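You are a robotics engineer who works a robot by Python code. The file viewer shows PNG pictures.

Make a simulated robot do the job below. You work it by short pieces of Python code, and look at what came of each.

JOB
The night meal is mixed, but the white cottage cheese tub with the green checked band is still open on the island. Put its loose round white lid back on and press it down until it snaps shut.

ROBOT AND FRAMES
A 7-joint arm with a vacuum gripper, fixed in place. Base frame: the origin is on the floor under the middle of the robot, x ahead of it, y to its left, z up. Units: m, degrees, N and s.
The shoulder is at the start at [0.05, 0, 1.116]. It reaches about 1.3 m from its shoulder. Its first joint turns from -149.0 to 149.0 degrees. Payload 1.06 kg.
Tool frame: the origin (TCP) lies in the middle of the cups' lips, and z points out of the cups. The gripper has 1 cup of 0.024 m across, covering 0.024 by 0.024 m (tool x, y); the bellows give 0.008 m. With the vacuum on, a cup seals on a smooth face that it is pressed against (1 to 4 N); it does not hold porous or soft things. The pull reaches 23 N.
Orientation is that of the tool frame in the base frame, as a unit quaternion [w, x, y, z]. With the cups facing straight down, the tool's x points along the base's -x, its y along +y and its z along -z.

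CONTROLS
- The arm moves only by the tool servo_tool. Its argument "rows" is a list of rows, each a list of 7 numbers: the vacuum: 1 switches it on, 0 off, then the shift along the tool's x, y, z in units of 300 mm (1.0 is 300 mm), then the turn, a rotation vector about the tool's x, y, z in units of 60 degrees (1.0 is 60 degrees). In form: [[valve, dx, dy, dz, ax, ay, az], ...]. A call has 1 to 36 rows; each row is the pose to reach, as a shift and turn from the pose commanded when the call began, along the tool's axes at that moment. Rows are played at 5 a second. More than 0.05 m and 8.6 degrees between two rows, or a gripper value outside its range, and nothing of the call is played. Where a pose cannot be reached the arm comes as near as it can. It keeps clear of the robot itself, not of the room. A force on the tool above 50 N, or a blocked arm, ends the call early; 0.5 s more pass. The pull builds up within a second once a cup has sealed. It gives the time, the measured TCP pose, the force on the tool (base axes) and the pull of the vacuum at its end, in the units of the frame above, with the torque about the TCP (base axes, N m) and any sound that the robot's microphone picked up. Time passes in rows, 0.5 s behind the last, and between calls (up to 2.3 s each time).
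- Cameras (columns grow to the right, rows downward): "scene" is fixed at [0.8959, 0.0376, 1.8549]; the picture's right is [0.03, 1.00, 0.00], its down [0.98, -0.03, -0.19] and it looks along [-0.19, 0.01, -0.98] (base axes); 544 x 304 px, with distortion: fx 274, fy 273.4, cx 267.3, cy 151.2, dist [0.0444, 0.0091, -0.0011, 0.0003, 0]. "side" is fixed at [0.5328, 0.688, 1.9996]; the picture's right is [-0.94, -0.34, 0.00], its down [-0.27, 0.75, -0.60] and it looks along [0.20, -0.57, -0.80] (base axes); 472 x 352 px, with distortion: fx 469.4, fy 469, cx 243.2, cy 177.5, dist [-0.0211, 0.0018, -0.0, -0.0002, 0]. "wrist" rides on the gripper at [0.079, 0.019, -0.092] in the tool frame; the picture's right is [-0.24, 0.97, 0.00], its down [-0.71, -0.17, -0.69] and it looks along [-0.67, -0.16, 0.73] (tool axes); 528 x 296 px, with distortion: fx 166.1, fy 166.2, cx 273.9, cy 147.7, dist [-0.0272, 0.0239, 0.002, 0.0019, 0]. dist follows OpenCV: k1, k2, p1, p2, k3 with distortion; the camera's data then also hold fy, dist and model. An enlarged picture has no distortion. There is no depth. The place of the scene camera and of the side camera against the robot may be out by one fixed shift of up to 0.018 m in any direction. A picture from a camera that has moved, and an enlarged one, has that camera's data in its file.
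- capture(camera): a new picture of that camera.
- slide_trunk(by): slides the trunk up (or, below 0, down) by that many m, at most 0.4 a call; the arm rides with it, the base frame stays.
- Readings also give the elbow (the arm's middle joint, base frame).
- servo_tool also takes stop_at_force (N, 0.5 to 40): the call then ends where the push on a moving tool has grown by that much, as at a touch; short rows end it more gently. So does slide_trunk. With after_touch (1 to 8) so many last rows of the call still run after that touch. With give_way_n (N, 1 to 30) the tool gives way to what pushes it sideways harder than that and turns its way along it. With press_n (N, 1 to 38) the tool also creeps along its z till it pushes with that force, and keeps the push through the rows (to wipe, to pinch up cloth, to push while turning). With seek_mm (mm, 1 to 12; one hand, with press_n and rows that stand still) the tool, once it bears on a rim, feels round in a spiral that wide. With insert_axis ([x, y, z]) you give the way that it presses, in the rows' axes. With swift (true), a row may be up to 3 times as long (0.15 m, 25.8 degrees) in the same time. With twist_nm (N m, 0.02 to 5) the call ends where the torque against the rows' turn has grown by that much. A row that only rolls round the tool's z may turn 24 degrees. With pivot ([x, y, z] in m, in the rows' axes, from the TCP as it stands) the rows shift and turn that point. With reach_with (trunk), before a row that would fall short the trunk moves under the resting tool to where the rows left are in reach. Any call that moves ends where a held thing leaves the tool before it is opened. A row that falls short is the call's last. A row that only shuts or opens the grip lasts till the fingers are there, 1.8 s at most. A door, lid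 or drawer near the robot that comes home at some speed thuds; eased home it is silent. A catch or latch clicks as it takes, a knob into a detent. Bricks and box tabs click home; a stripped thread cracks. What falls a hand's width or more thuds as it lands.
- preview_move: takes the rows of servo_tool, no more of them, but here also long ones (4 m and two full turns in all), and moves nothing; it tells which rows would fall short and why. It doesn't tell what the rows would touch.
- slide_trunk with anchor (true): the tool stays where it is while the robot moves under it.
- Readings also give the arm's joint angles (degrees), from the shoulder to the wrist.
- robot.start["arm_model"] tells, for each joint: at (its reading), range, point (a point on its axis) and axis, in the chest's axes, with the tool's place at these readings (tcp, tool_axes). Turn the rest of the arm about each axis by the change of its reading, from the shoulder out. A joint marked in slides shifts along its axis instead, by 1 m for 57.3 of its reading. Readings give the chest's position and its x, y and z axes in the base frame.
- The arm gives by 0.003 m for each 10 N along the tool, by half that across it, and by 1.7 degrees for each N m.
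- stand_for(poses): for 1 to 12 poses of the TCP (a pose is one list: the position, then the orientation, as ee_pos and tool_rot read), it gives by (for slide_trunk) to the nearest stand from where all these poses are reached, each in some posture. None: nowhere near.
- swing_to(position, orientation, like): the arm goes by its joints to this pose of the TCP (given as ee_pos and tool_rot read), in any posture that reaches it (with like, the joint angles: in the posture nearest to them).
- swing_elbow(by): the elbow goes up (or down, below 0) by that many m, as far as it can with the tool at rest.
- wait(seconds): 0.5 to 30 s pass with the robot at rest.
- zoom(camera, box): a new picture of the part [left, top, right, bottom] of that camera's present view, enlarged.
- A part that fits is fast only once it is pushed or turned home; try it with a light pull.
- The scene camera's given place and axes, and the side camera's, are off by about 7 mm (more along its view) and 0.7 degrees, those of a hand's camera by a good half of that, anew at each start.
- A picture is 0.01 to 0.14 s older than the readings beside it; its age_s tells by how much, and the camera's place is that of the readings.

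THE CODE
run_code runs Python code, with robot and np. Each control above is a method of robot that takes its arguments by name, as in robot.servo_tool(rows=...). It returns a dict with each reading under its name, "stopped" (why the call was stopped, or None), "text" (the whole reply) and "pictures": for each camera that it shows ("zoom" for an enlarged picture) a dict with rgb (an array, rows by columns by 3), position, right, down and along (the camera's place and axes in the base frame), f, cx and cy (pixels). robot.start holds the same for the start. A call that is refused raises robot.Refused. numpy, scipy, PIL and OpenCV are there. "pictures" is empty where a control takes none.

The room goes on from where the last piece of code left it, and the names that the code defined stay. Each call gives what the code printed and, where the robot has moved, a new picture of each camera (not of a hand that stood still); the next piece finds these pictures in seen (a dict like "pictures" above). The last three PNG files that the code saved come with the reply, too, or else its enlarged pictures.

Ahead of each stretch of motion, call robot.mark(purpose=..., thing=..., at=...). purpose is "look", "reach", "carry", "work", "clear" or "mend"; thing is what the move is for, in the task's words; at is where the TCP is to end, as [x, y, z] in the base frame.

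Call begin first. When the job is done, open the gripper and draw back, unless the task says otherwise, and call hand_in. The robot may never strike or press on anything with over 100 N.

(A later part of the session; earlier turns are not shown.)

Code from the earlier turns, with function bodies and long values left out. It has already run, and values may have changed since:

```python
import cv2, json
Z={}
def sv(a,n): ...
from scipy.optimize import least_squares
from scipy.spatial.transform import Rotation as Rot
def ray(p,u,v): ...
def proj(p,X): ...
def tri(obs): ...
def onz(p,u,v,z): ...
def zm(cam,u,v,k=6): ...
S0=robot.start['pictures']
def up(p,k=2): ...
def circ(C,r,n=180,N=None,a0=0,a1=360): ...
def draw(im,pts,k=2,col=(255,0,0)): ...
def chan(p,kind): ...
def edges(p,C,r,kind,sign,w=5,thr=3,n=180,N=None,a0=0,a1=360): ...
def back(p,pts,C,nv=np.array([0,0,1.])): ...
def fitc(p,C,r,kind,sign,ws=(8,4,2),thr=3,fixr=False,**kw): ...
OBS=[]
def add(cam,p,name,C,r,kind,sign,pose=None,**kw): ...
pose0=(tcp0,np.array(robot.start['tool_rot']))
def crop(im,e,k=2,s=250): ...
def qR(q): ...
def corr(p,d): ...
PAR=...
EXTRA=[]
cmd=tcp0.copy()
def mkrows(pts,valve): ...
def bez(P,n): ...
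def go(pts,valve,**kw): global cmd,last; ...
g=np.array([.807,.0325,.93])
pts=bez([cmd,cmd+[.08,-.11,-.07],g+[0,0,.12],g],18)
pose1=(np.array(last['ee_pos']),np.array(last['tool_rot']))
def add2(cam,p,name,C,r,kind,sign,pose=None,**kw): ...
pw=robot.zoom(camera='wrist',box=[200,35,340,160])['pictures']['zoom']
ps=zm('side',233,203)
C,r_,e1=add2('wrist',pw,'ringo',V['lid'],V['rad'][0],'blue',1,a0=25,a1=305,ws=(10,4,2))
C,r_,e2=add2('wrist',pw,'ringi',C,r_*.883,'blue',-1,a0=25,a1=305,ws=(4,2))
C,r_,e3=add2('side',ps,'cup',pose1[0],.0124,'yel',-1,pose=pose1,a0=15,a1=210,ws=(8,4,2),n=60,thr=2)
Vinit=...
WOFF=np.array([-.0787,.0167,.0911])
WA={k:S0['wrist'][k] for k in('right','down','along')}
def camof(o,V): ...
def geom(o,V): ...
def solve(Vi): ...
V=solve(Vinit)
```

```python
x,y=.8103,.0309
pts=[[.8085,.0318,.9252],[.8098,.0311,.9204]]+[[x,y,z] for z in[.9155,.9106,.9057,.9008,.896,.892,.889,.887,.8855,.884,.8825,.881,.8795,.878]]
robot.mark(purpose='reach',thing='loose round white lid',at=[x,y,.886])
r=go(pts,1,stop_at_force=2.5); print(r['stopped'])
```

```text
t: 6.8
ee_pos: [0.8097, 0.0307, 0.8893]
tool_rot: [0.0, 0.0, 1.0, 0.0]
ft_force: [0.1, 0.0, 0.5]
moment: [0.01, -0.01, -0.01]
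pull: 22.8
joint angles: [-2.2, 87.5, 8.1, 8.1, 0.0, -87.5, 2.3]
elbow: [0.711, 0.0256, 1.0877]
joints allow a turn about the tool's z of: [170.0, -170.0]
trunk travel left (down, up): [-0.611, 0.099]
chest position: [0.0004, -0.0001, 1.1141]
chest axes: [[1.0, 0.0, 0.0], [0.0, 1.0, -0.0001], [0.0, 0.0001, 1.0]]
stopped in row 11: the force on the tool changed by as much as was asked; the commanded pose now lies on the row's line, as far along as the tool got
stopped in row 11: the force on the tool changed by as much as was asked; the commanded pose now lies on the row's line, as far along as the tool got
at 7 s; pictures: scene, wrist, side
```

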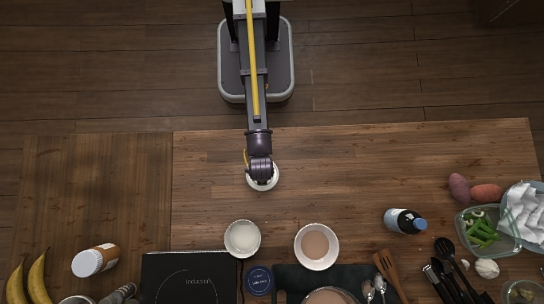

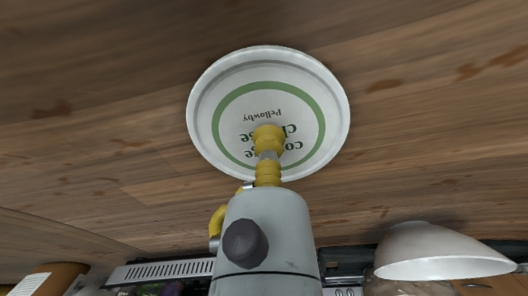

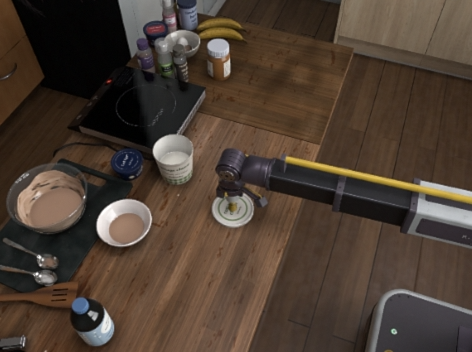

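```python
def newpose(P,c,sd=.0006):
    PAR[P]=(np.array(c),np.ones(3)*sd); PAR['r'+P]=(np.zeros(3),np.ones(3)*.0015); PAR['h'+P]=(np.zeros(5),np.r_[.01,.01,.01,.05,.05])
    for k in(P,'r'+P,'h'+P): V[k]=PAR[k][0].copy()
def add3(cam,p,name,P,C,r,kind,sign,keep=True,**kw):
    o=dict(cam=cam,p=p,name=name,P=P)
    C,r,e,sd=fitc(camof(o,V),C,r,kind,sign,**kw); print(cam,name,C.round(4),round(r,5),len(e),round(sd,3))
    o['e']=e
    if keep: OBS.append(o)
    return C,r,e
cmd=np.array([x,y,last['ee_pos'][2]])
pw=robot.zoom(camera='wrist',box=[180,40,360,190])['pictures']['zoom']; ps=zm('side',233,203)
print(pw['position']-WOFF)
newpose('P2',(cmd+last['ee_pos'])/2)
C,r_,e1=add3('wrist',pw,'hringo','P2',V['P2']-[0,0,.001],V['rad'][0],'blue',1,a0=20,a1=310,ws=(10,4,2))
C,r_,e2=add3('wrist',pw,'hringi','P2',C,r_*.883,'blue',-1,a0=20,a1=310,ws=(4,2))
C,r_,e3=add3('side',ps,'hringo','P2',V['lid'],V['rad'][0],'blue',1,a0=-10,a1=190,ws=(5,3,2))
C,r_,e4=add3('side',ps,'hringi','P2',C,V['rad'][1],'blue',-1,a0=-10,a1=190,ws=(3,2))
C,r_,e5=add3('side',ps,'cup','P2',V['P2'],.0124,'yel',-1,a0=15,a1=210,ws=(8,4,2),n=60,thr=2,keep=False)
C,r_,e6=add3('wrist',pw,'cup','P2',V['P2'],.0124,'yel',-1,a0=80,a1=255,ws=(8,4,2),n=60,thr=2,keep=False)
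sv(draw(up(pw),np.r_[e1,e2,e6]),'a.png'); sv(draw(up(ps),np.r_[e3,e4,e5]),'b.png')
V=solve(V)
```

```text
[0.8096 0.0312 0.889 ]
wrist hringo [0.8087 0.0309 0.8883] 0.04126 180 0.046
wrist hringi [0.8087 0.0309 0.8883] 0.03642 180 0.041
side hringo [0.8104 0.0301 0.8872] 0.04191 180 0.048
side hringi [0.8103 0.0302 0.8872] 0.03698 180 0.044
side cup [0.8106 0.0305 0.8893] 0.01242 60 0.09
wrist cup [0.8095 0.0309 0.8893] 0.01233 60 0.049
scene [ 0.0085  0.0007 -0.0001 -0.0211 -0.0001  0.004 ] [0.0027 0.0027 0.0021 0.0029 0.0028 0.0024]
side [-0.0089  0.0072  0.0012 -0.0043  0.0005 -0.0062] [0.0017 0.0016 0.0027 0.0012 0.0015 0.0027]
wrist [ 0.0047  0.0035 -0.0018  0.0036  0.0107  0.0042] [0.0003 0.0004 0.0005 0.0019 0.0021 0.0028]
lid [0.8098 0.0306 0.8871] [0.0005 0.0005 0.0008]
tub [ 1.0122 -0.0344  0.9879] [0.0008 0.0009 0.0009]
rad [0.0419 0.037  0.0555 0.0125] [0.0001 0.0001 0.0003 0.0001]
cupz [-0.] [0.0005]
P0 [0.6039 0.3111 1.2168] [0.0007 0.0006 0.0006]
P1 [0.8063 0.0321 0.93  ] [0.0004 0.0005 0.0005]
rP0 [-0.0009 -0.0001  0.    ] [0.0013 0.0013 0.0015]
rP1 [0.0012 0.0004 0.0001] [0.0013 0.0014 0.0015]
bias [ 0.1862 -0.2523] [0.4176 0.2073]
P2 [0.8103 0.0306 0.8896] [0.0004 0.0005 0.0005]
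rP2 [ 0.     -0.0002  0.    ] [0.0015 0.0014 0.0015]
hP2 [-0.0002 -0.0002 -0.0024  0.0014 -0.0004] [0.0002 0.0001 0.0005 0.0032 0.0032]
cost 29.40872054236211 [('scene', 'ringo', 0.07), ('scene', 'ringi', 0.07), ('side', 'ringo', 0.05), ('side', 'ringi', 0.05), ('wrist', 'ringo', 0.09), ('wrist', 'ringi', 0.07), ('scene', 'rim', 0.13), ('side', 'rim', 0.09), ('wrist', 'rim', 0.16), ('scene', 'cup', 0.09), ('side', 'cup', 0.08), ('wrist', 'cup', 0.03), ('wrist', 'ringo', 0.05), ('wrist', 'ringi', 0.05), ('side', 'cup', 0.13), ('wrist', 'hringo', 0.04), ('wrist', 'hringi', 0.04), ('side', 'hringo', 0.05), ('side', 'hringi', 0.05)]
at 7 s; pictures: a.png, b.png
```

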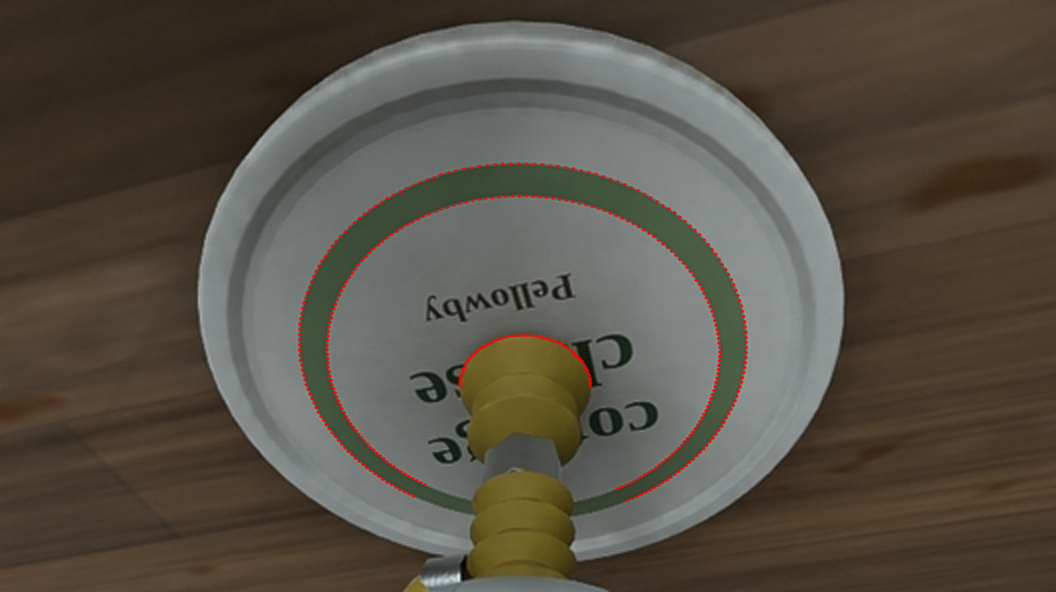

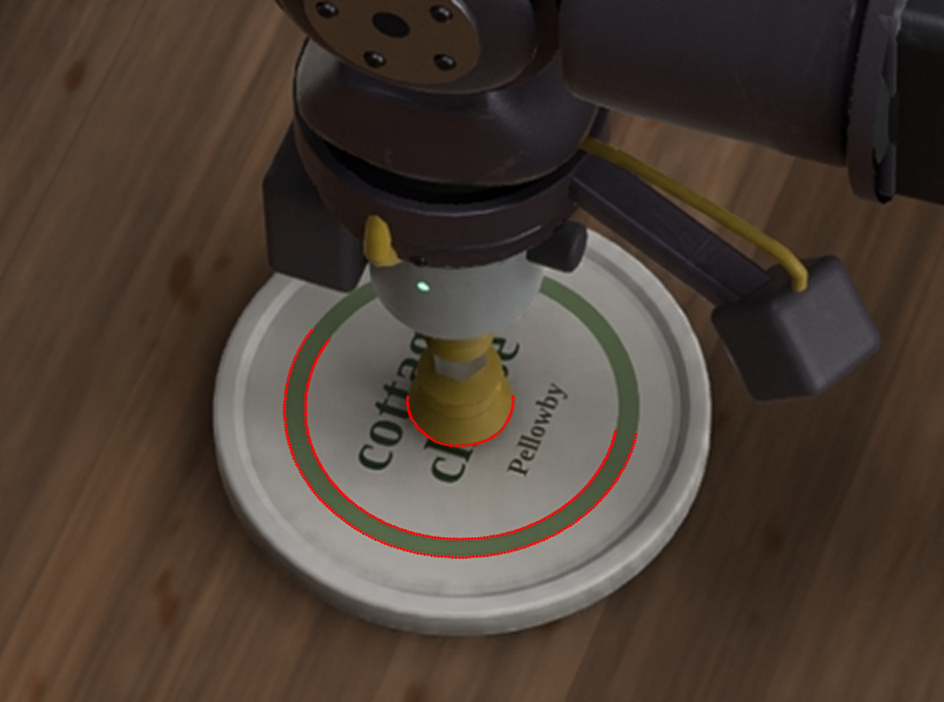

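```python
g=np.array([1.0124,-.0342,1.023])
pts=bez([cmd,cmd+[0,0,.17],g+[-.09,.029,.06],g],16)
print(np.linalg.norm(np.diff(np.vstack([cmd,pts]),axis=0),axis=1).max())
d=np.linalg.norm(pts[:,:2]-g[:2],axis=1); print(np.c_[d,pts[:,2]].round(3))
assert (pts[d<.14,2]>1.02).all()
robot.mark(purpose='carry',thing='loose round white lid',at=[1.0124,-.0342,.993])
r=go(pts,1)
```

```text
0.03040035799918034
[[0.212 0.893]
 [0.212 0.903]
 [0.211 0.919]
 [0.208 0.94 ]
 [0.203 0.964]
 [0.193 0.99 ]
 [0.177 1.015]
 [0.154 1.035]
 [0.127 1.048]
 [0.098 1.053]
 [0.07  1.051]
 [0.046 1.045]
 [0.027 1.037]
 [0.012 1.03 ]
 [0.003 1.025]
 [0.    1.023]]
t: 10.4
ee_pos: [1.0114, -0.0359, 1.0239]
tool_rot: [0.0, 0.0, 1.0, 0.0]
ft_force: [-0.1, 0.4, -0.8]
moment: [-0.02, 0.03, -0.01]
pull: 23.3
joint angles: [2.1, 96.0, 14.0, 14.0, 0.0, -96.0, -2.1]
elbow: [0.9149, -0.0329, 1.2072]
joints allow a turn about the tool's z of: [170.0, -170.0]
trunk travel left (down, up): [-0.611, 0.099]
chest position: [0.0004, -0.0002, 1.1142]
chest axes: [[1.0, 0.0, 0.0], [0.0, 1.0, 0.0], [0.0, 0.0, 1.0]]
at 10 s; pictures: scene, wrist, side
```

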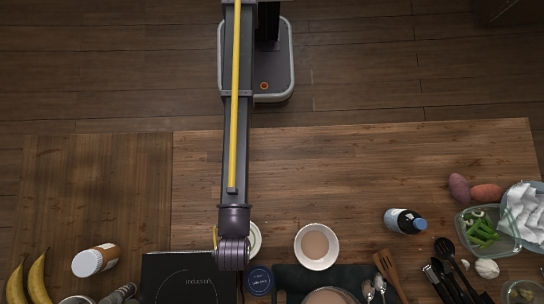

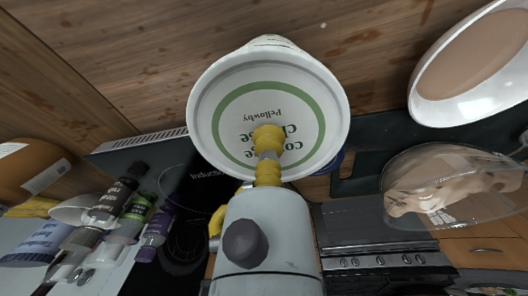

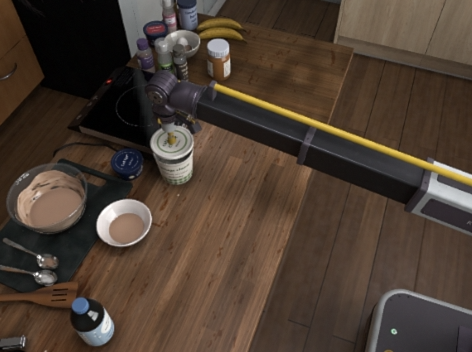

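```python
pw=robot.zoom(camera='wrist',box=[180,40,360,190])['pictures']['zoom']; pw2=robot.zoom(camera='wrist',box=[215,20,325,82])['pictures']['zoom']; ps=zm('side',173,155); pc=zm('scene',243,240)
print(pw['position']-WOFF,cmd)
newpose('P3',(cmd+last['ee_pos']+pw['position']-WOFF)/3)
C0=V['P3']+V['hP2'][:3]
C,r_,e1=add3('wrist',pw,'hringo','P3',C0,V['rad'][0],'blue',1,a0=20,a1=310,ws=(6,4,2))
C,r_,e2=add3('wrist',pw,'hringi','P3',C,r_*.883,'blue',-1,a0=20,a1=310,ws=(4,2))
C,r_,e3=add3('side',ps,'hringo','P3',C0,V['rad'][0],'blue',1,a0=10,a1=220,ws=(5,3,2))
C,r_,e4=add3('side',ps,'hringi','P3',C,V['rad'][1],'blue',-1,a0=10,a1=220,ws=(3,2))
cw=camof(dict(cam='wrist',p=pw2,P='P3'),V)
sv(draw(up(pw2),proj(cw,circ(V['tub'],V['rad'][2],120))),'a.png')
sv(draw(draw(up(ps),np.r_[e3,e4]),proj(corr(ps,V['side']),circ(V['tub'],V['rad'][2],60)),col=(0,100,255)),'b.png')
sv(draw(up(pc),proj(corr(pc,V['scene']),circ(C0,V['rad'][0],36))),'c.png')
```

```text
[ 1.0118 -0.0342  1.0233] [ 1.0124 -0.0342  1.023 ]
wrist hringo [ 1.0117 -0.035   1.021 ] 0.04188 180 0.047
wrist hringi [ 1.0117 -0.035   1.021 ] 0.03697 180 0.041
side hringo [ 1.0117 -0.0353  1.021 ] 0.04187 180 0.053
side hringi [ 1.0117 -0.0354  1.021 ] 0.03698 180 0.048
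at 10 s; pictures: a.png, b.png, c.png
```

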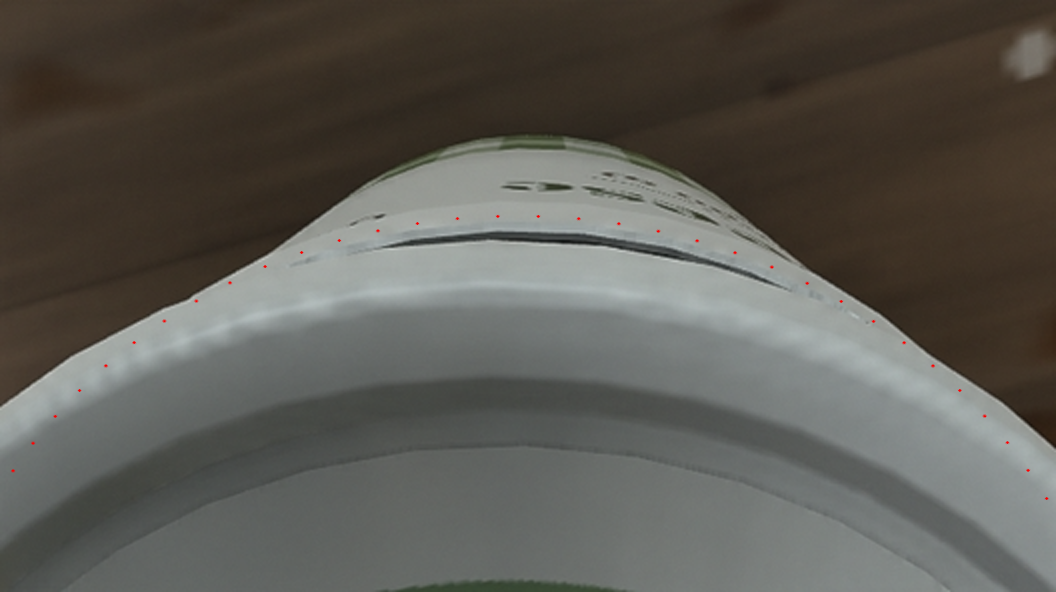

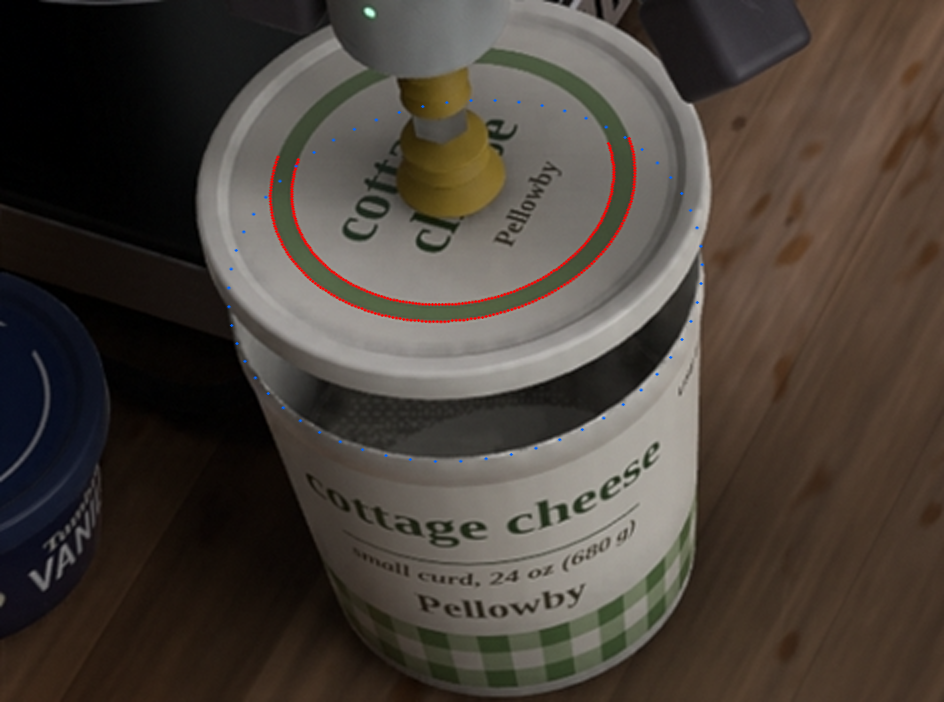

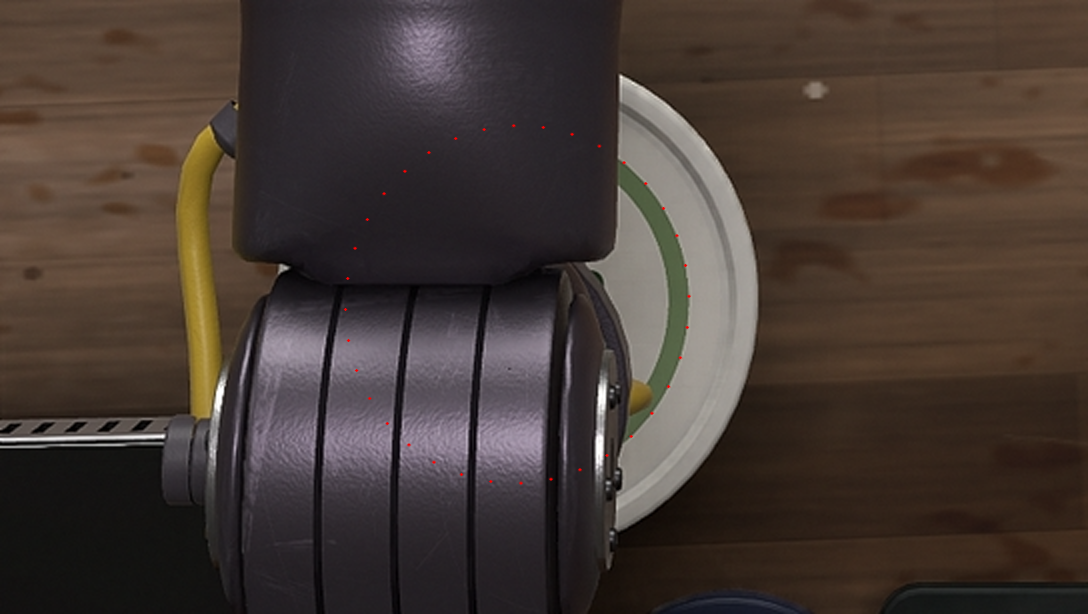

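```python
C,r_,e5=add3('scene',pc,'hringo','P3',C0,V['rad'][0],'blue',1,a0=45,a1=135,ws=(4,3,2),fixr=True,n=60)
C,r_,e6=add3('scene',pc,'hringi','P3',C,V['rad'][1],'blue',-1,a0=62,a1=130,ws=(3,2),fixr=True,n=60)
V=solve(V)
print('tub - lid',(V['tub']-V['P3']-V['hP3'][:3])*1000)
cw=camof(dict(cam='wrist',p=pw2,P='P3'),V)
e=edges(cw,V['tub'],.0540,'gray',1,w=6,thr=5,n=14,a0=150,a1=182)
B=back(cw,e,V['tub'])-V['tub']; print(np.c_[np.degrees(np.arctan2(B[:,1],B[:,0])),np.linalg.norm(B,axis=1)*1000].round(1).T)
cs=corr(ps,V['side']); e=edges(cs,V['tub'],.0545,'gray',1,w=4,thr=5,n=20,a0=70,a1=190)
B=back(cs,e,V['tub'])-V['tub']; print(np.c_[np.degrees(np.arctan2(B[:,1],B[:,0])),np.linalg.norm(B,axis=1)*1000].round(1).T)
C,r_,e,sd=fitc(corr(Z['sc_lid'],V['scene']),V['lid'],.058,'blue',-1); print('lid outline',C-V['lid'],r_,sd)
```

```text
scene hringo [ 1.0117 -0.0351  1.021 ] 0.04188 60 0.046
scene hringi [ 1.0117 -0.0351  1.021 ] 0.03696 60 0.047
scene [ 0.009   0.0006  0.     -0.0212 -0.0007  0.0039] [0.0019 0.0019 0.0014 0.0022 0.0021 0.0017]
side [-0.0093  0.0072  0.0011 -0.0043  0.0007 -0.007 ] [0.0015 0.0015 0.0019 0.0012 0.0013 0.0018]
wrist [ 0.0047  0.0035 -0.0018  0.0039  0.0109  0.0038] [0.0002 0.0004 0.0005 0.0017 0.0018 0.0023]
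lid [0.8098 0.0306 0.887 ] [0.0004 0.0004 0.0007]
tub [ 1.0123 -0.0343  0.9878] [0.0005 0.0005 0.0008]
rad [0.0419 0.037  0.0555 0.0125] [0.0001 0.0001 0.0003 0.0001]
cupz [-0.] [0.0005]
P0 [0.604  0.3111 1.2169] [0.0006 0.0006 0.0006]
P1 [0.8064 0.0321 0.9299] [0.0003 0.0004 0.0005]
rP0 [-0.001   0.0001  0.    ] [0.0013 0.0013 0.0015]
rP1 [0.0012 0.0004 0.0001] [0.0013 0.0014 0.0015]
bias [ 0.1962 -0.2641] [0.4118 0.2064]
P2 [0.8103 0.0306 0.8895] [0.0004 0.0004 0.0005]
rP2 [ 0.     -0.0002  0.    ] [0.0015 0.0014 0.0015]
hP2 [-0.0002 -0.0002 -0.0024  0.0018 -0.0003] [0.0002 0.0001 0.0005 0.0031 0.0032]
P3 [ 1.0118 -0.0348  1.0235] [0.0005 0.0005 0.0005]
rP3 [ 0.0001 -0.0002 -0.    ] [0.0015 0.0014 0.0015]
hP3 [-0.0002 -0.0002 -0.0023  0.002  -0.0005] [0.0002 0.0001 0.0005 0.0028 0.0031]
cost 33.21598596670155 [('scene', 'ringo', 0.07), ('scene', 'ringi', 0.07), ('side', 'ringo', 0.05), ('side', 'ringi', 0.05), ('wrist', 'ringo', 0.09), ('wrist', 'ringi', 0.08), ('scene', 'rim', 0.13), ('side', 'rim', 0.09), ('wrist', 'rim', 0.16), ('scene', 'cup', 0.09), ('side', 'cup', 0.08), ('wrist', 'cup', 0.03), ('wrist', 'ringo', 0.05), ('wrist', 'ringi', 0.05), ('side', 'cup', 0.13), ('wrist', 'hringo', 0.04), ('wrist', 'hringi', 0.04), ('side', 'hringo', 0.05), ('side', 'hringi', 0.05), ('wrist', 'hringo', 0.04), ('wrist', 'hringi', 0.04), ('side', 'hringo', 0.05), ('side', 'hringi', 0.05), ('scene', 'hringo', 0.05), ('scene', 'hringi', 0.05)]
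tub - lid [  0.67063118   0.6394686  -33.39756334]
[[150.  152.3 154.6 156.9 159.1 161.4 163.7 166.  168.3 170.6 172.9 175.1
  177.4]
 [ 54.7  54.6  54.7  54.6  54.6  54.6  54.6  54.6  54.6  54.6  54.6  54.6
   54.7]]
[[  70.    76.    82.    88.    94.   100.   106.1  112.1  118.1  124.1
   130.1  136.1  142.1  148.1  154.1  160.1  166.1  172.1  178.1 -175.9]
 [  54.4   54.4   54.4   54.3   54.3   54.3   54.4   54.5   54.4   54.3
    54.5   54.4   54.4   54.4   54.3   54.3   54.3   54.4   54.4   54.5]]
lid outline [-0.00020248 -0.00001877  0.        ] 0.058603525824403806 0.09469605851971112
at 10 s; pictures: none, as the robot has not moved
```

```python
x,y=cmd[0]+.0007,cmd[1]+.0006
pts=[[x,y,z] for z in[1.0182,1.0133,1.0084,1.004,1.001,.999,.9975,.996,.9945,.993,.9915,.990,.9885,.987]]
robot.mark(purpose='carry',thing='loose round white lid',at=[x,y,.995])
r=go(pts,1,stop_at_force=4); cmd=np.array([x,y,cmd[2]])
ps=zm('side',173,155); sv(up(ps),'b.png')
```

```text
t: 13.7
ee_pos: [1.0132, -0.0338, 0.9914]
tool_rot: [0.0, 0.0, 1.0, 0.0]
ft_force: [0.3, 0.4, 0.4]
moment: [0.0, -0.02, 0.01]
pull: 22.9
joint angles: [2.1, 94.2, 13.9, 13.9, 0.0, -94.2, -2.0]
elbow: [0.9149, -0.0315, 1.1778]
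joints allow a turn about the tool's z of: [170.0, -170.0]
trunk travel left (down, up): [-0.611, 0.099]
chest position: [0.0003, -0.0001, 1.1141]
chest axes: [[1.0, 0.0, 0.0001], [0.0, 1.0, -0.0001], [-0.0001, 0.0001, 1.0]]
stopped in row 14: the force on the tool changed by as much as was asked; the commanded pose now lies on the row's line, as far along as the tool got
at 14 s; pictures: scene, wrist, side, b.png
```

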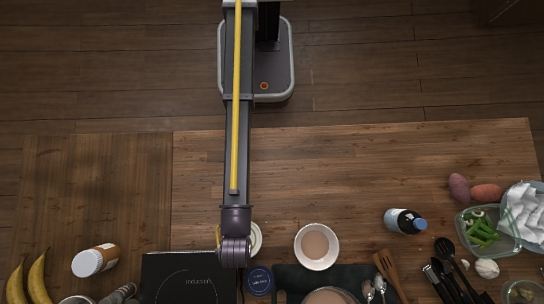

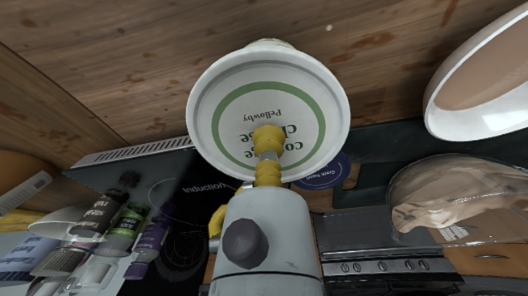

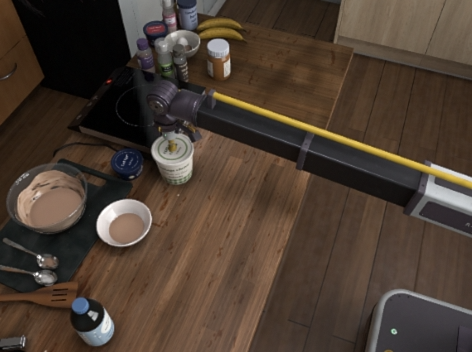

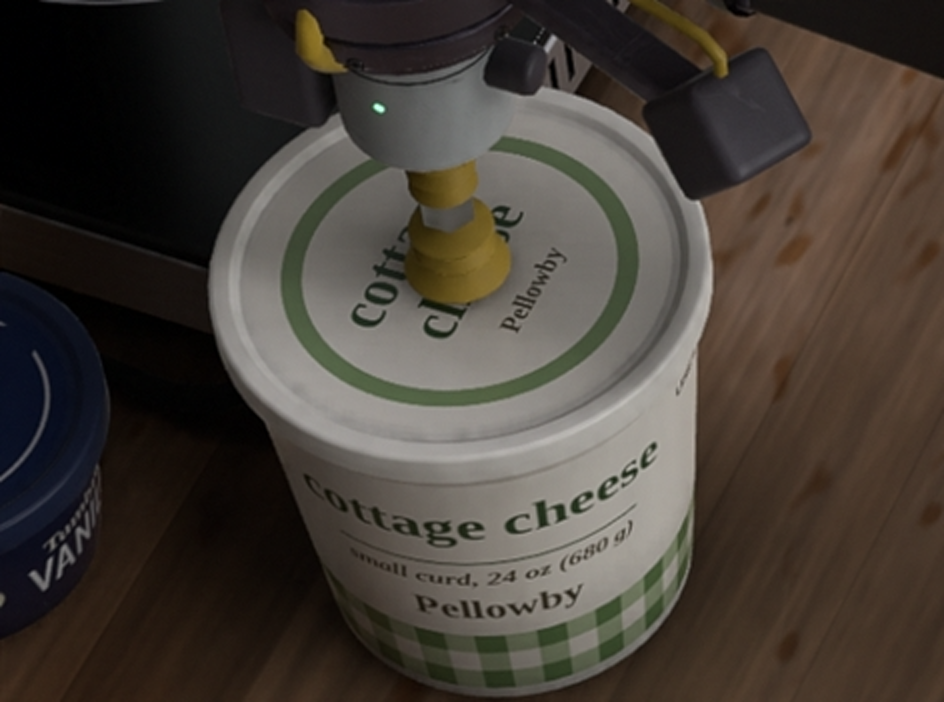

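```python
def lidpose(full=False):
    ps=zm('side',173,155); pc=zm('scene',243,240); cs=corr(ps,V['side']); cc=corr(pc,V['scene']); C0=V['tub']+[0,0,0]; E=[]
    for c,aa in[(cs,(10,220)),(cc,(65,125))]:
        if full: aa=(0,360)
        C,_,e,_=fitc(c,C0,V['rad'][0],'blue',1,ws=(6,3,2),fixr=True,a0=aa[0],a1=aa[1]); E.append((c,e,V['rad'][0]))
        C,_,e,_=fitc(c,C,V['rad'][1],'blue',-1,ws=(3,2),fixr=True,a0=aa[0],a1=aa[1]); E.append((c,e,V['rad'][1]))
    def f(q):
        nv=np.array([q[3],q[4],1.]); return np.concatenate([np.linalg.norm(back(c,e,q[:3],nv)-q[:3],axis=1)-r for c,e,r in E])*1000
    s=least_squares(f,np.r_[C0,0,0],x_scale=1e-3)
    print('lid - rim mm',((s.x[:3]-V['tub'])*1000).round(2),'tilt deg',np.degrees(s.x[3:]).round(2),'rms',f(s.x).std().round(3)); return s.x,ps,pc
q0,ps0,_=lidpose()
assert np.linalg.norm(q0[:2]-V['tub'][:2])<.0015 and np.degrees(np.linalg.norm(q0[3:]))<1.5
robot.mark(purpose='work',thing='round white lid on the cottage cheese tub',at=[x,y,.988])
last=robot.servo_tool(rows=[[1,0,0,0,0,0,0]]*10,press_n=30); print(last['text'])
q1,ps1,_=lidpose(); sv(np.hstack([up(ps0),up(ps1)]),'b.png')
```

```text
lid - rim mm [1.   0.36 2.97] tilt deg [ 0.02 -0.17] rms 0.055
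t: 16.0
ee_pos: [1.0118, -0.0345, 0.9826]
tool_rot: [0.003, 0.0, 1.0, 0.001]
ft_force: [1.4, 0.3, 29.8]
mean force: [1.53, -0.39, 19.54]
moment: [-0.01, 0.1, 0.02]
pull: 22.9
joint angles: [2.1, 93.4, 14.0, 14.0, 0.0, -93.2, -2.1]
elbow: [0.9147, -0.0331, 1.1669]
joints allow a turn about the tool's z of: [170.0, -170.0]
trunk travel left (down, up): [-0.611, 0.099]
chest position: [-0.0027, 0.0009, 1.1159]
chest axes: [[1.0, 0.0, 0.0025], [0.0, 1.0, -0.0001], [-0.0025, 0.0001, 1.0]]
heard: snap
lid - rim mm [0.69 0.15 1.66] tilt deg [-0.05 -0.16] rms 0.06
at 16 s; pictures: scene, wrist, side, b.png
```

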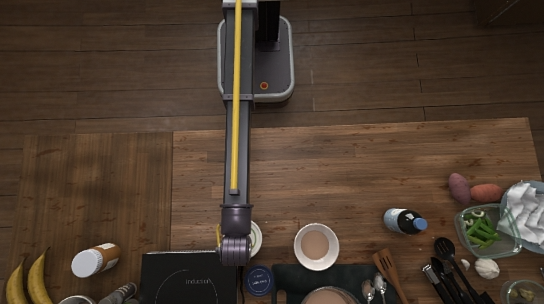

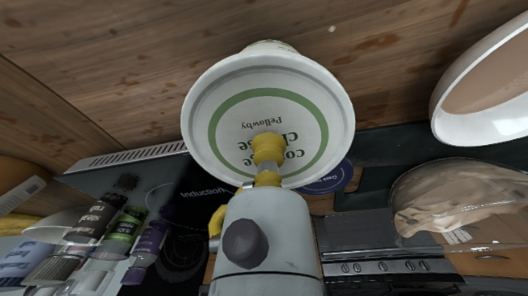

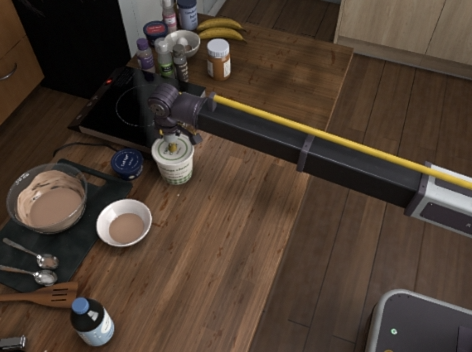

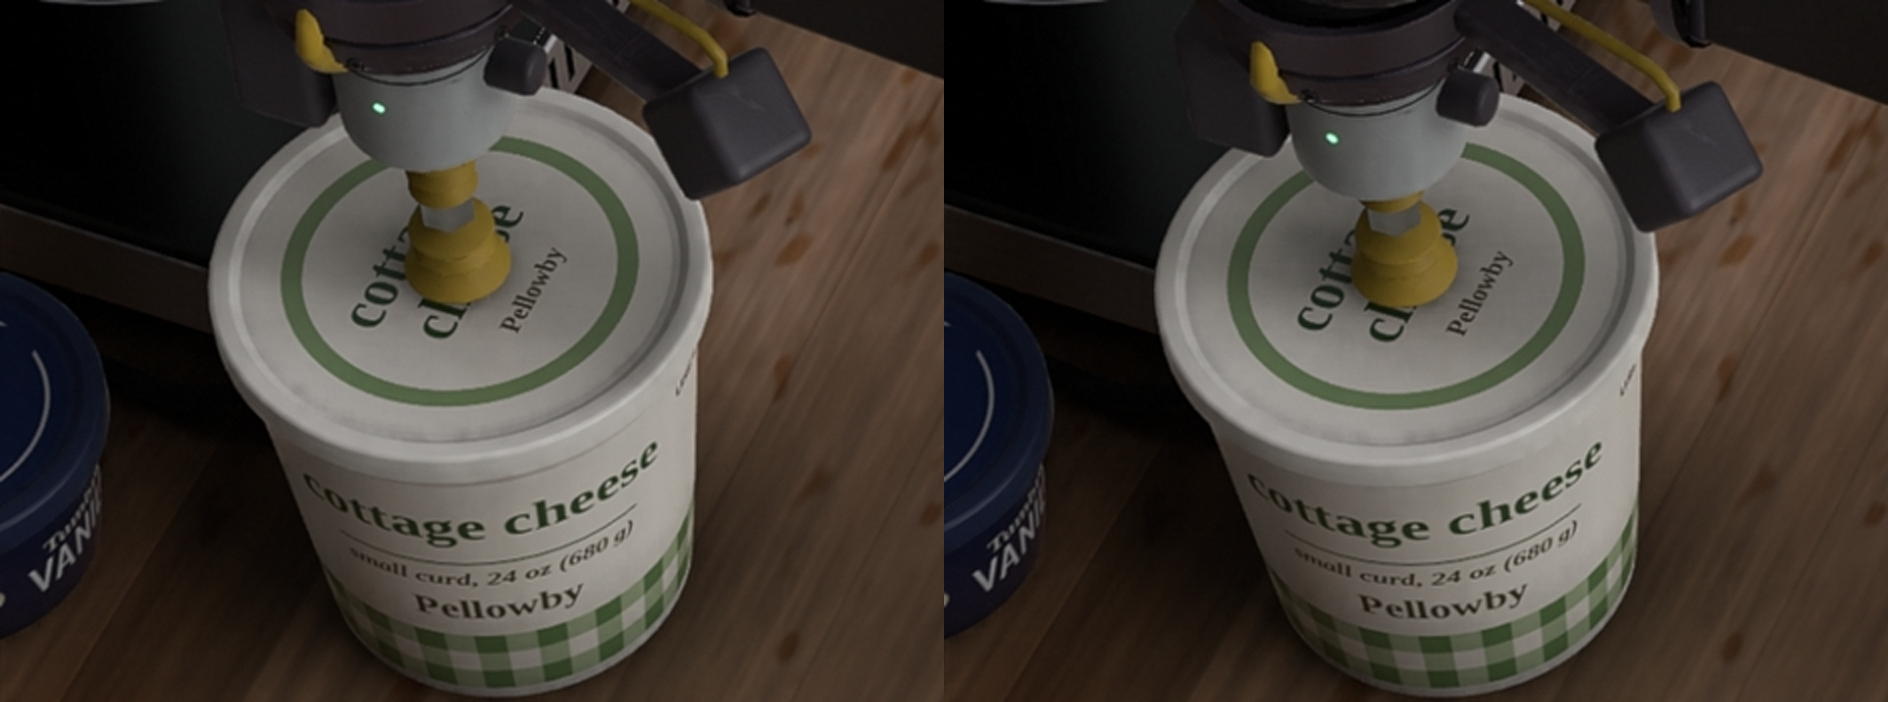

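```python
robot.mark(purpose='work',thing='round white lid (light pull to check it)',at=[1.013,-.0338,.994])
last=robot.servo_tool(rows=[[1,0,0,-d/.3,0,0,0] for d in[.004,.009,.014,.017,.019,.021,.021,.021]]); print(last['text'])
q2,ps2,_=lidpose(); sv(np.hstack([up(ps1),up(ps2)]),'b.png')
def shift(a,b,box=(170,255,310,335)):
    l,t,r,bt=box; A=chan(a,'gray')[t:bt,l:r].astype(np.float32); B=chan(b,'gray')[t:bt,l:r].astype(np.float32)
    return cv2.phaseCorrelate(A,B,cv2.createHanningWindow(A.shape[::-1],cv2.CV_32F))
print('tub label shift px',shift(ps1,ps2))
```

```text
t: 17.9
ee_pos: [1.0147, -0.0339, 0.9871]
tool_rot: [-0.001, 0.0, 1.0, 0.0]
ft_force: [-0.1, -0.5, -2.9]
mean force: [-0.18, 0.06, -2.59]
moment: [-0.02, 0.0, 0.0]
pull: 23.0
joint angles: [2.0, 93.9, 14.0, 14.0, 0.0, -93.9, -2.0]
elbow: [0.914, -0.0327, 1.173]
joints allow a turn about the tool's z of: [170.0, -170.0]
trunk travel left (down, up): [-0.611, 0.099]
chest position: [-0.0004, 0.0, 1.1159]
chest axes: [[1.0, 0.0001, -0.0002], [-0.0001, 1.0, 0.0], [0.0002, 0.0, 1.0]]
lid - rim mm [2.04 0.63 4.58] tilt deg [ 0.04 -0.14] rms 0.061
tub label shift px ((-3.50569845575977, -3.6163810755944894), 0.8542979989614752)
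at 18 s; pictures: scene, wrist, side, b.png
```

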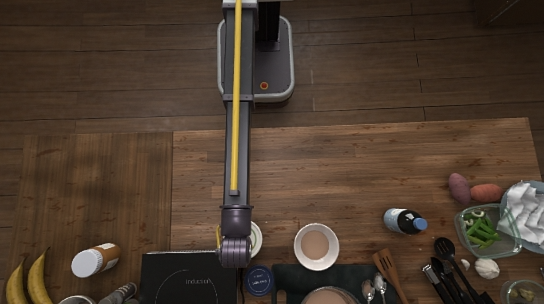

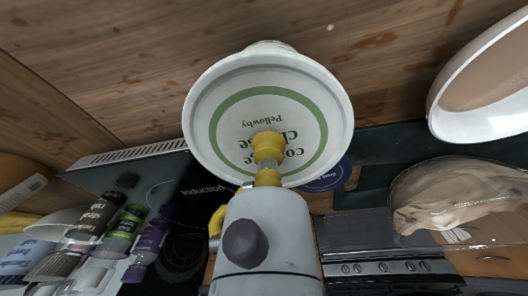

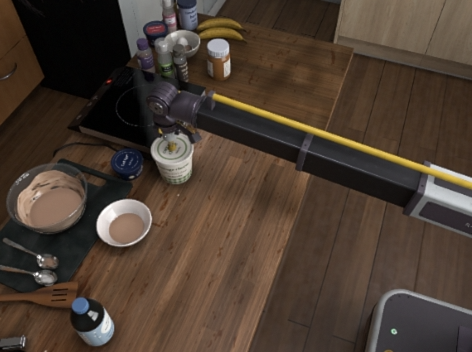

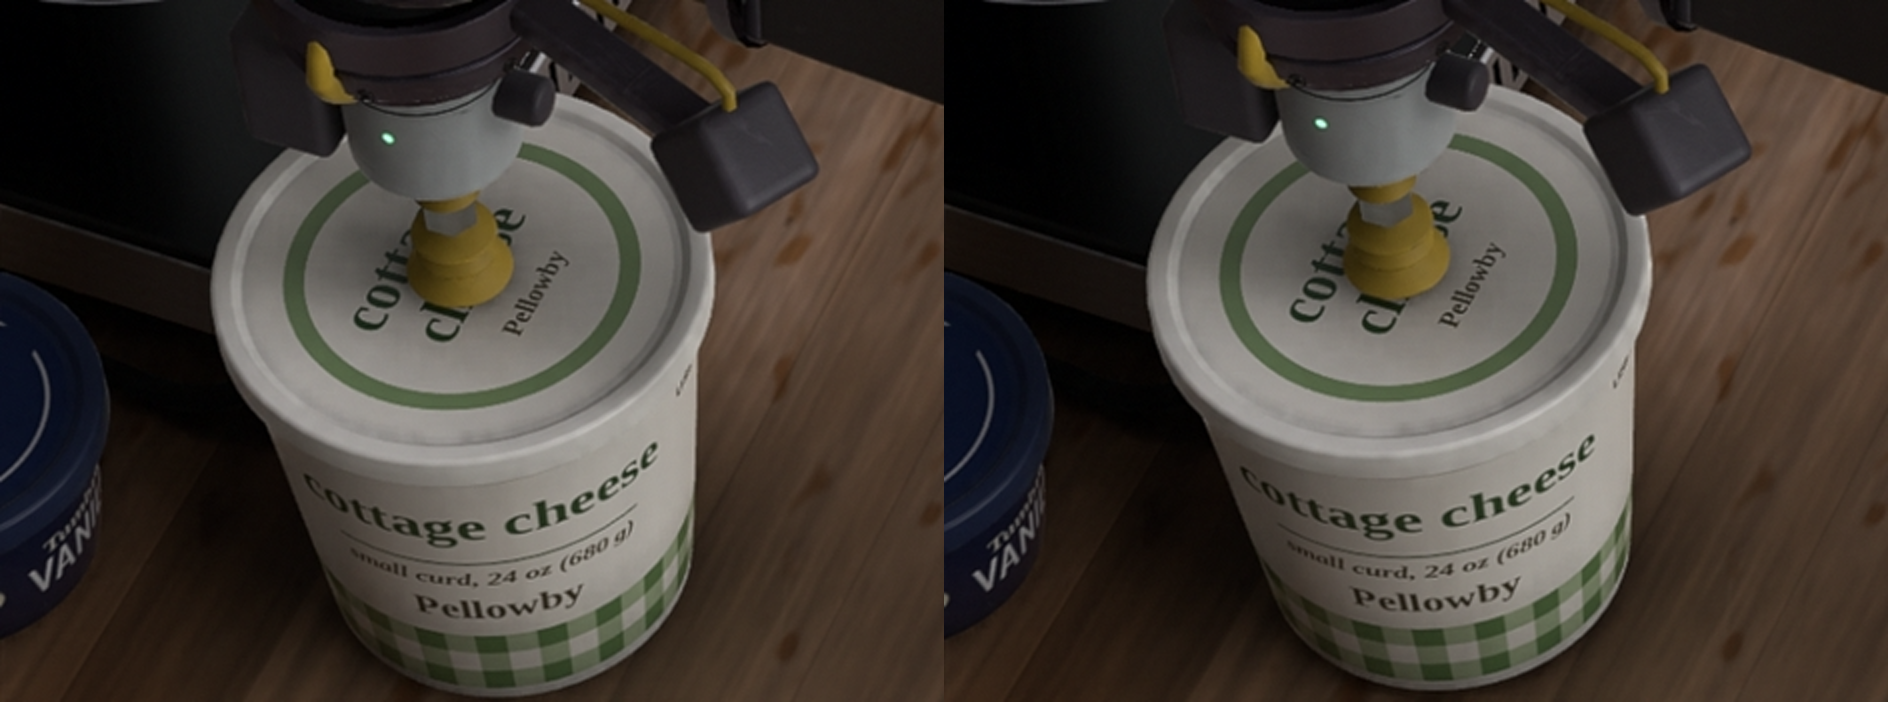

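```python
robot.mark(purpose='carry',thing='closed cottage cheese tub',at=[1.014,-.034,.9835])
last=robot.servo_tool(rows=[[1,0,0,d/.3,0,0,0] for d in[.002,.004,.005]]); print(last['text'])
assert last['ft_force'][2]>-1.2
robot.mark(purpose='clear',thing='closed cottage cheese tub',at=[.894,-.03,1.115])
last=robot.servo_tool(rows=[[0,0,0,0,0,0,0]]); print(last['text'])
if last['pull']<2:
    cmd=np.array(last['ee_pos']); g=cmd+[-.12,.004,.13]
    r=go(bez([cmd,cmd+[0,0,.08],g+[.07,0,-.02],g],12),0)
```

```text
t: 18.5
ee_pos: [1.0135, -0.0348, 0.9846]
tool_rot: [-0.001, 0.0, 1.0, 0.0]
ft_force: [0.8, 0.7, 3.2]
moment: [0.03, 0.02, 0.01]
pull: 23.4
joint angles: [2.0, 93.7, 13.9, 13.9, 0.0, -93.7, -2.0]
elbow: [0.914, -0.033, 1.1673]
joints allow a turn about the tool's z of: [170.0, -170.0]
trunk travel left (down, up): [-0.611, 0.099]
chest position: [-0.0008, 0.0001, 1.116]
chest axes: [[1.0, 0.0, 0.0002], [0.0, 1.0, -0.0001], [-0.0002, 0.0001, 1.0]]
t: 19.7
ee_pos: [1.0144, -0.0343, 0.9864]
tool_rot: [0.0, 0.0, 1.0, 0.0]
ft_force: [-0.1, -0.4, 5.1]
mean force: [0.42, -0.19, 4.19]
moment: [-0.04, -0.01, 0.0]
pull: 0.1
joint angles: [2.0, 93.7, 13.9, 13.9, 0.0, -93.6, -2.0]
elbow: [0.914, -0.033, 1.1673]
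joints allow a turn about the tool's z of: [170.0, -170.0]
trunk travel left (down, up): [-0.611, 0.099]
chest position: [-0.0009, 0.0001, 1.1159]
chest axes: [[1.0, 0.0, 0.0003], [0.0, 1.0, -0.0001], [-0.0003, 0.0001, 1.0]]
t: 22.6
ee_pos: [0.8931, -0.0316, 1.1133]
tool_rot: [-0.001, 0.0, 1.0, 0.0]
ft_force: [-0.5, 0.2, -0.4]
moment: [0.01, -0.04, 0.0]
pull: 0.1
joint angles: [2.1, 102.7, 11.0, 11.0, 0.0, -102.7, -2.1]
elbow: [0.7961, -0.0268, 1.2831]
joints allow a turn about the tool's z of: [170.0, -170.0]
trunk travel left (down, up): [-0.611, 0.099]
chest position: [-0.0005, 0.0001, 1.1159]
chest axes: [[1.0, 0.0, 0.0], [0.0, 1.0, -0.0001], [0.0, 0.0001, 1.0]]
at 23 s; pictures: scene, wrist, side
```

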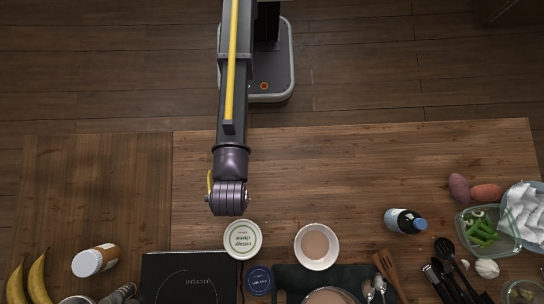

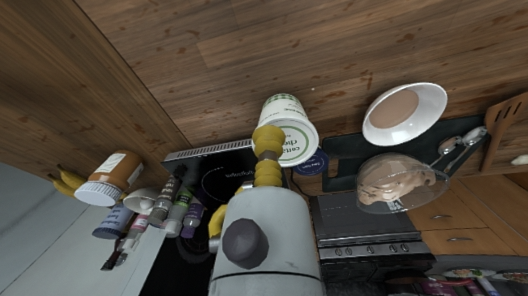

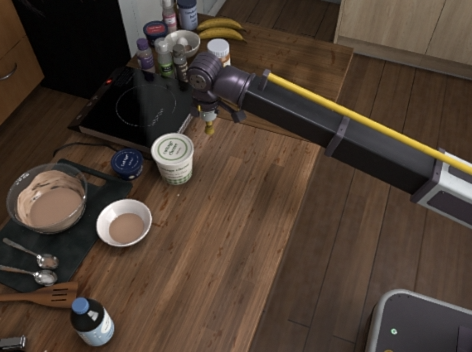

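```python
q3,ps3,pc3=lidpose(full=True); print('tub label shift px',shift(ps1,ps3))
pw=zm('wrist',287,128,3)
sv(up(ps3),'a.png'); sv(up(pc3),'b.png'); sv(up(pw),'c.png')
```

```text
lid - rim mm [1.26 0.6  1.79] tilt deg [ 0.03 -0.01] rms 0.06
tub label shift px ((-1.2649355032224037, 0.2946596633269323), 0.9230942159063287)
at 23 s; pictures: a.png, b.png, c.png
```

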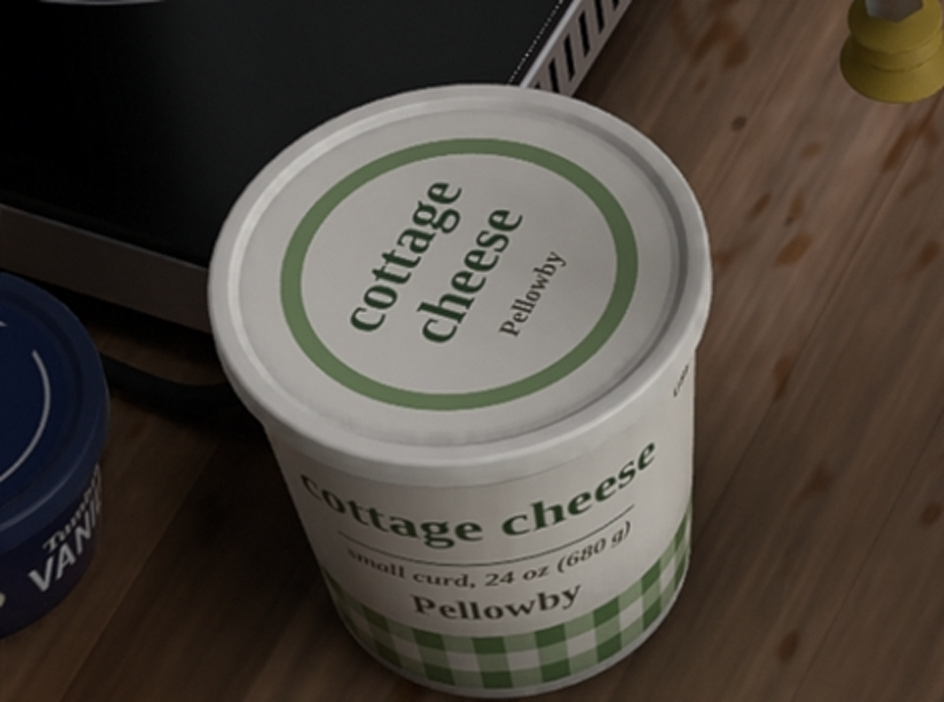

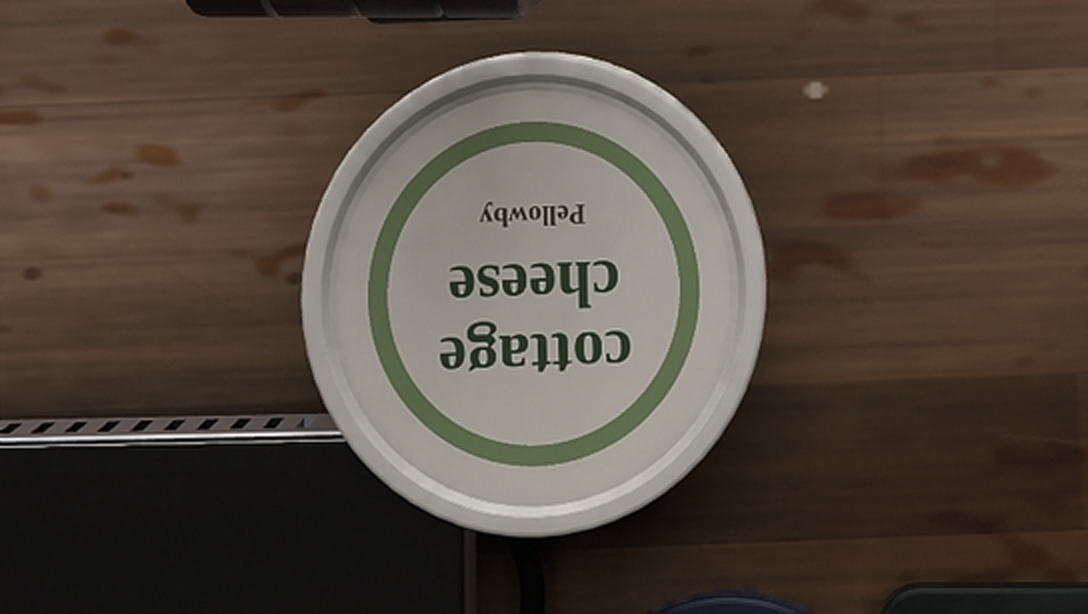

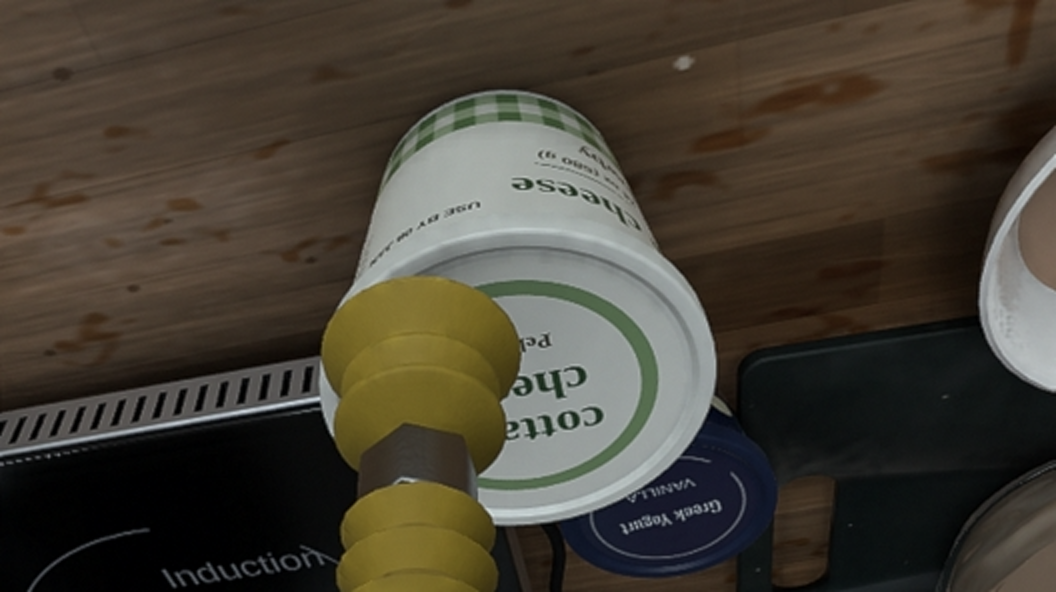

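Request:
hand_in()

```text
Handed in.
```

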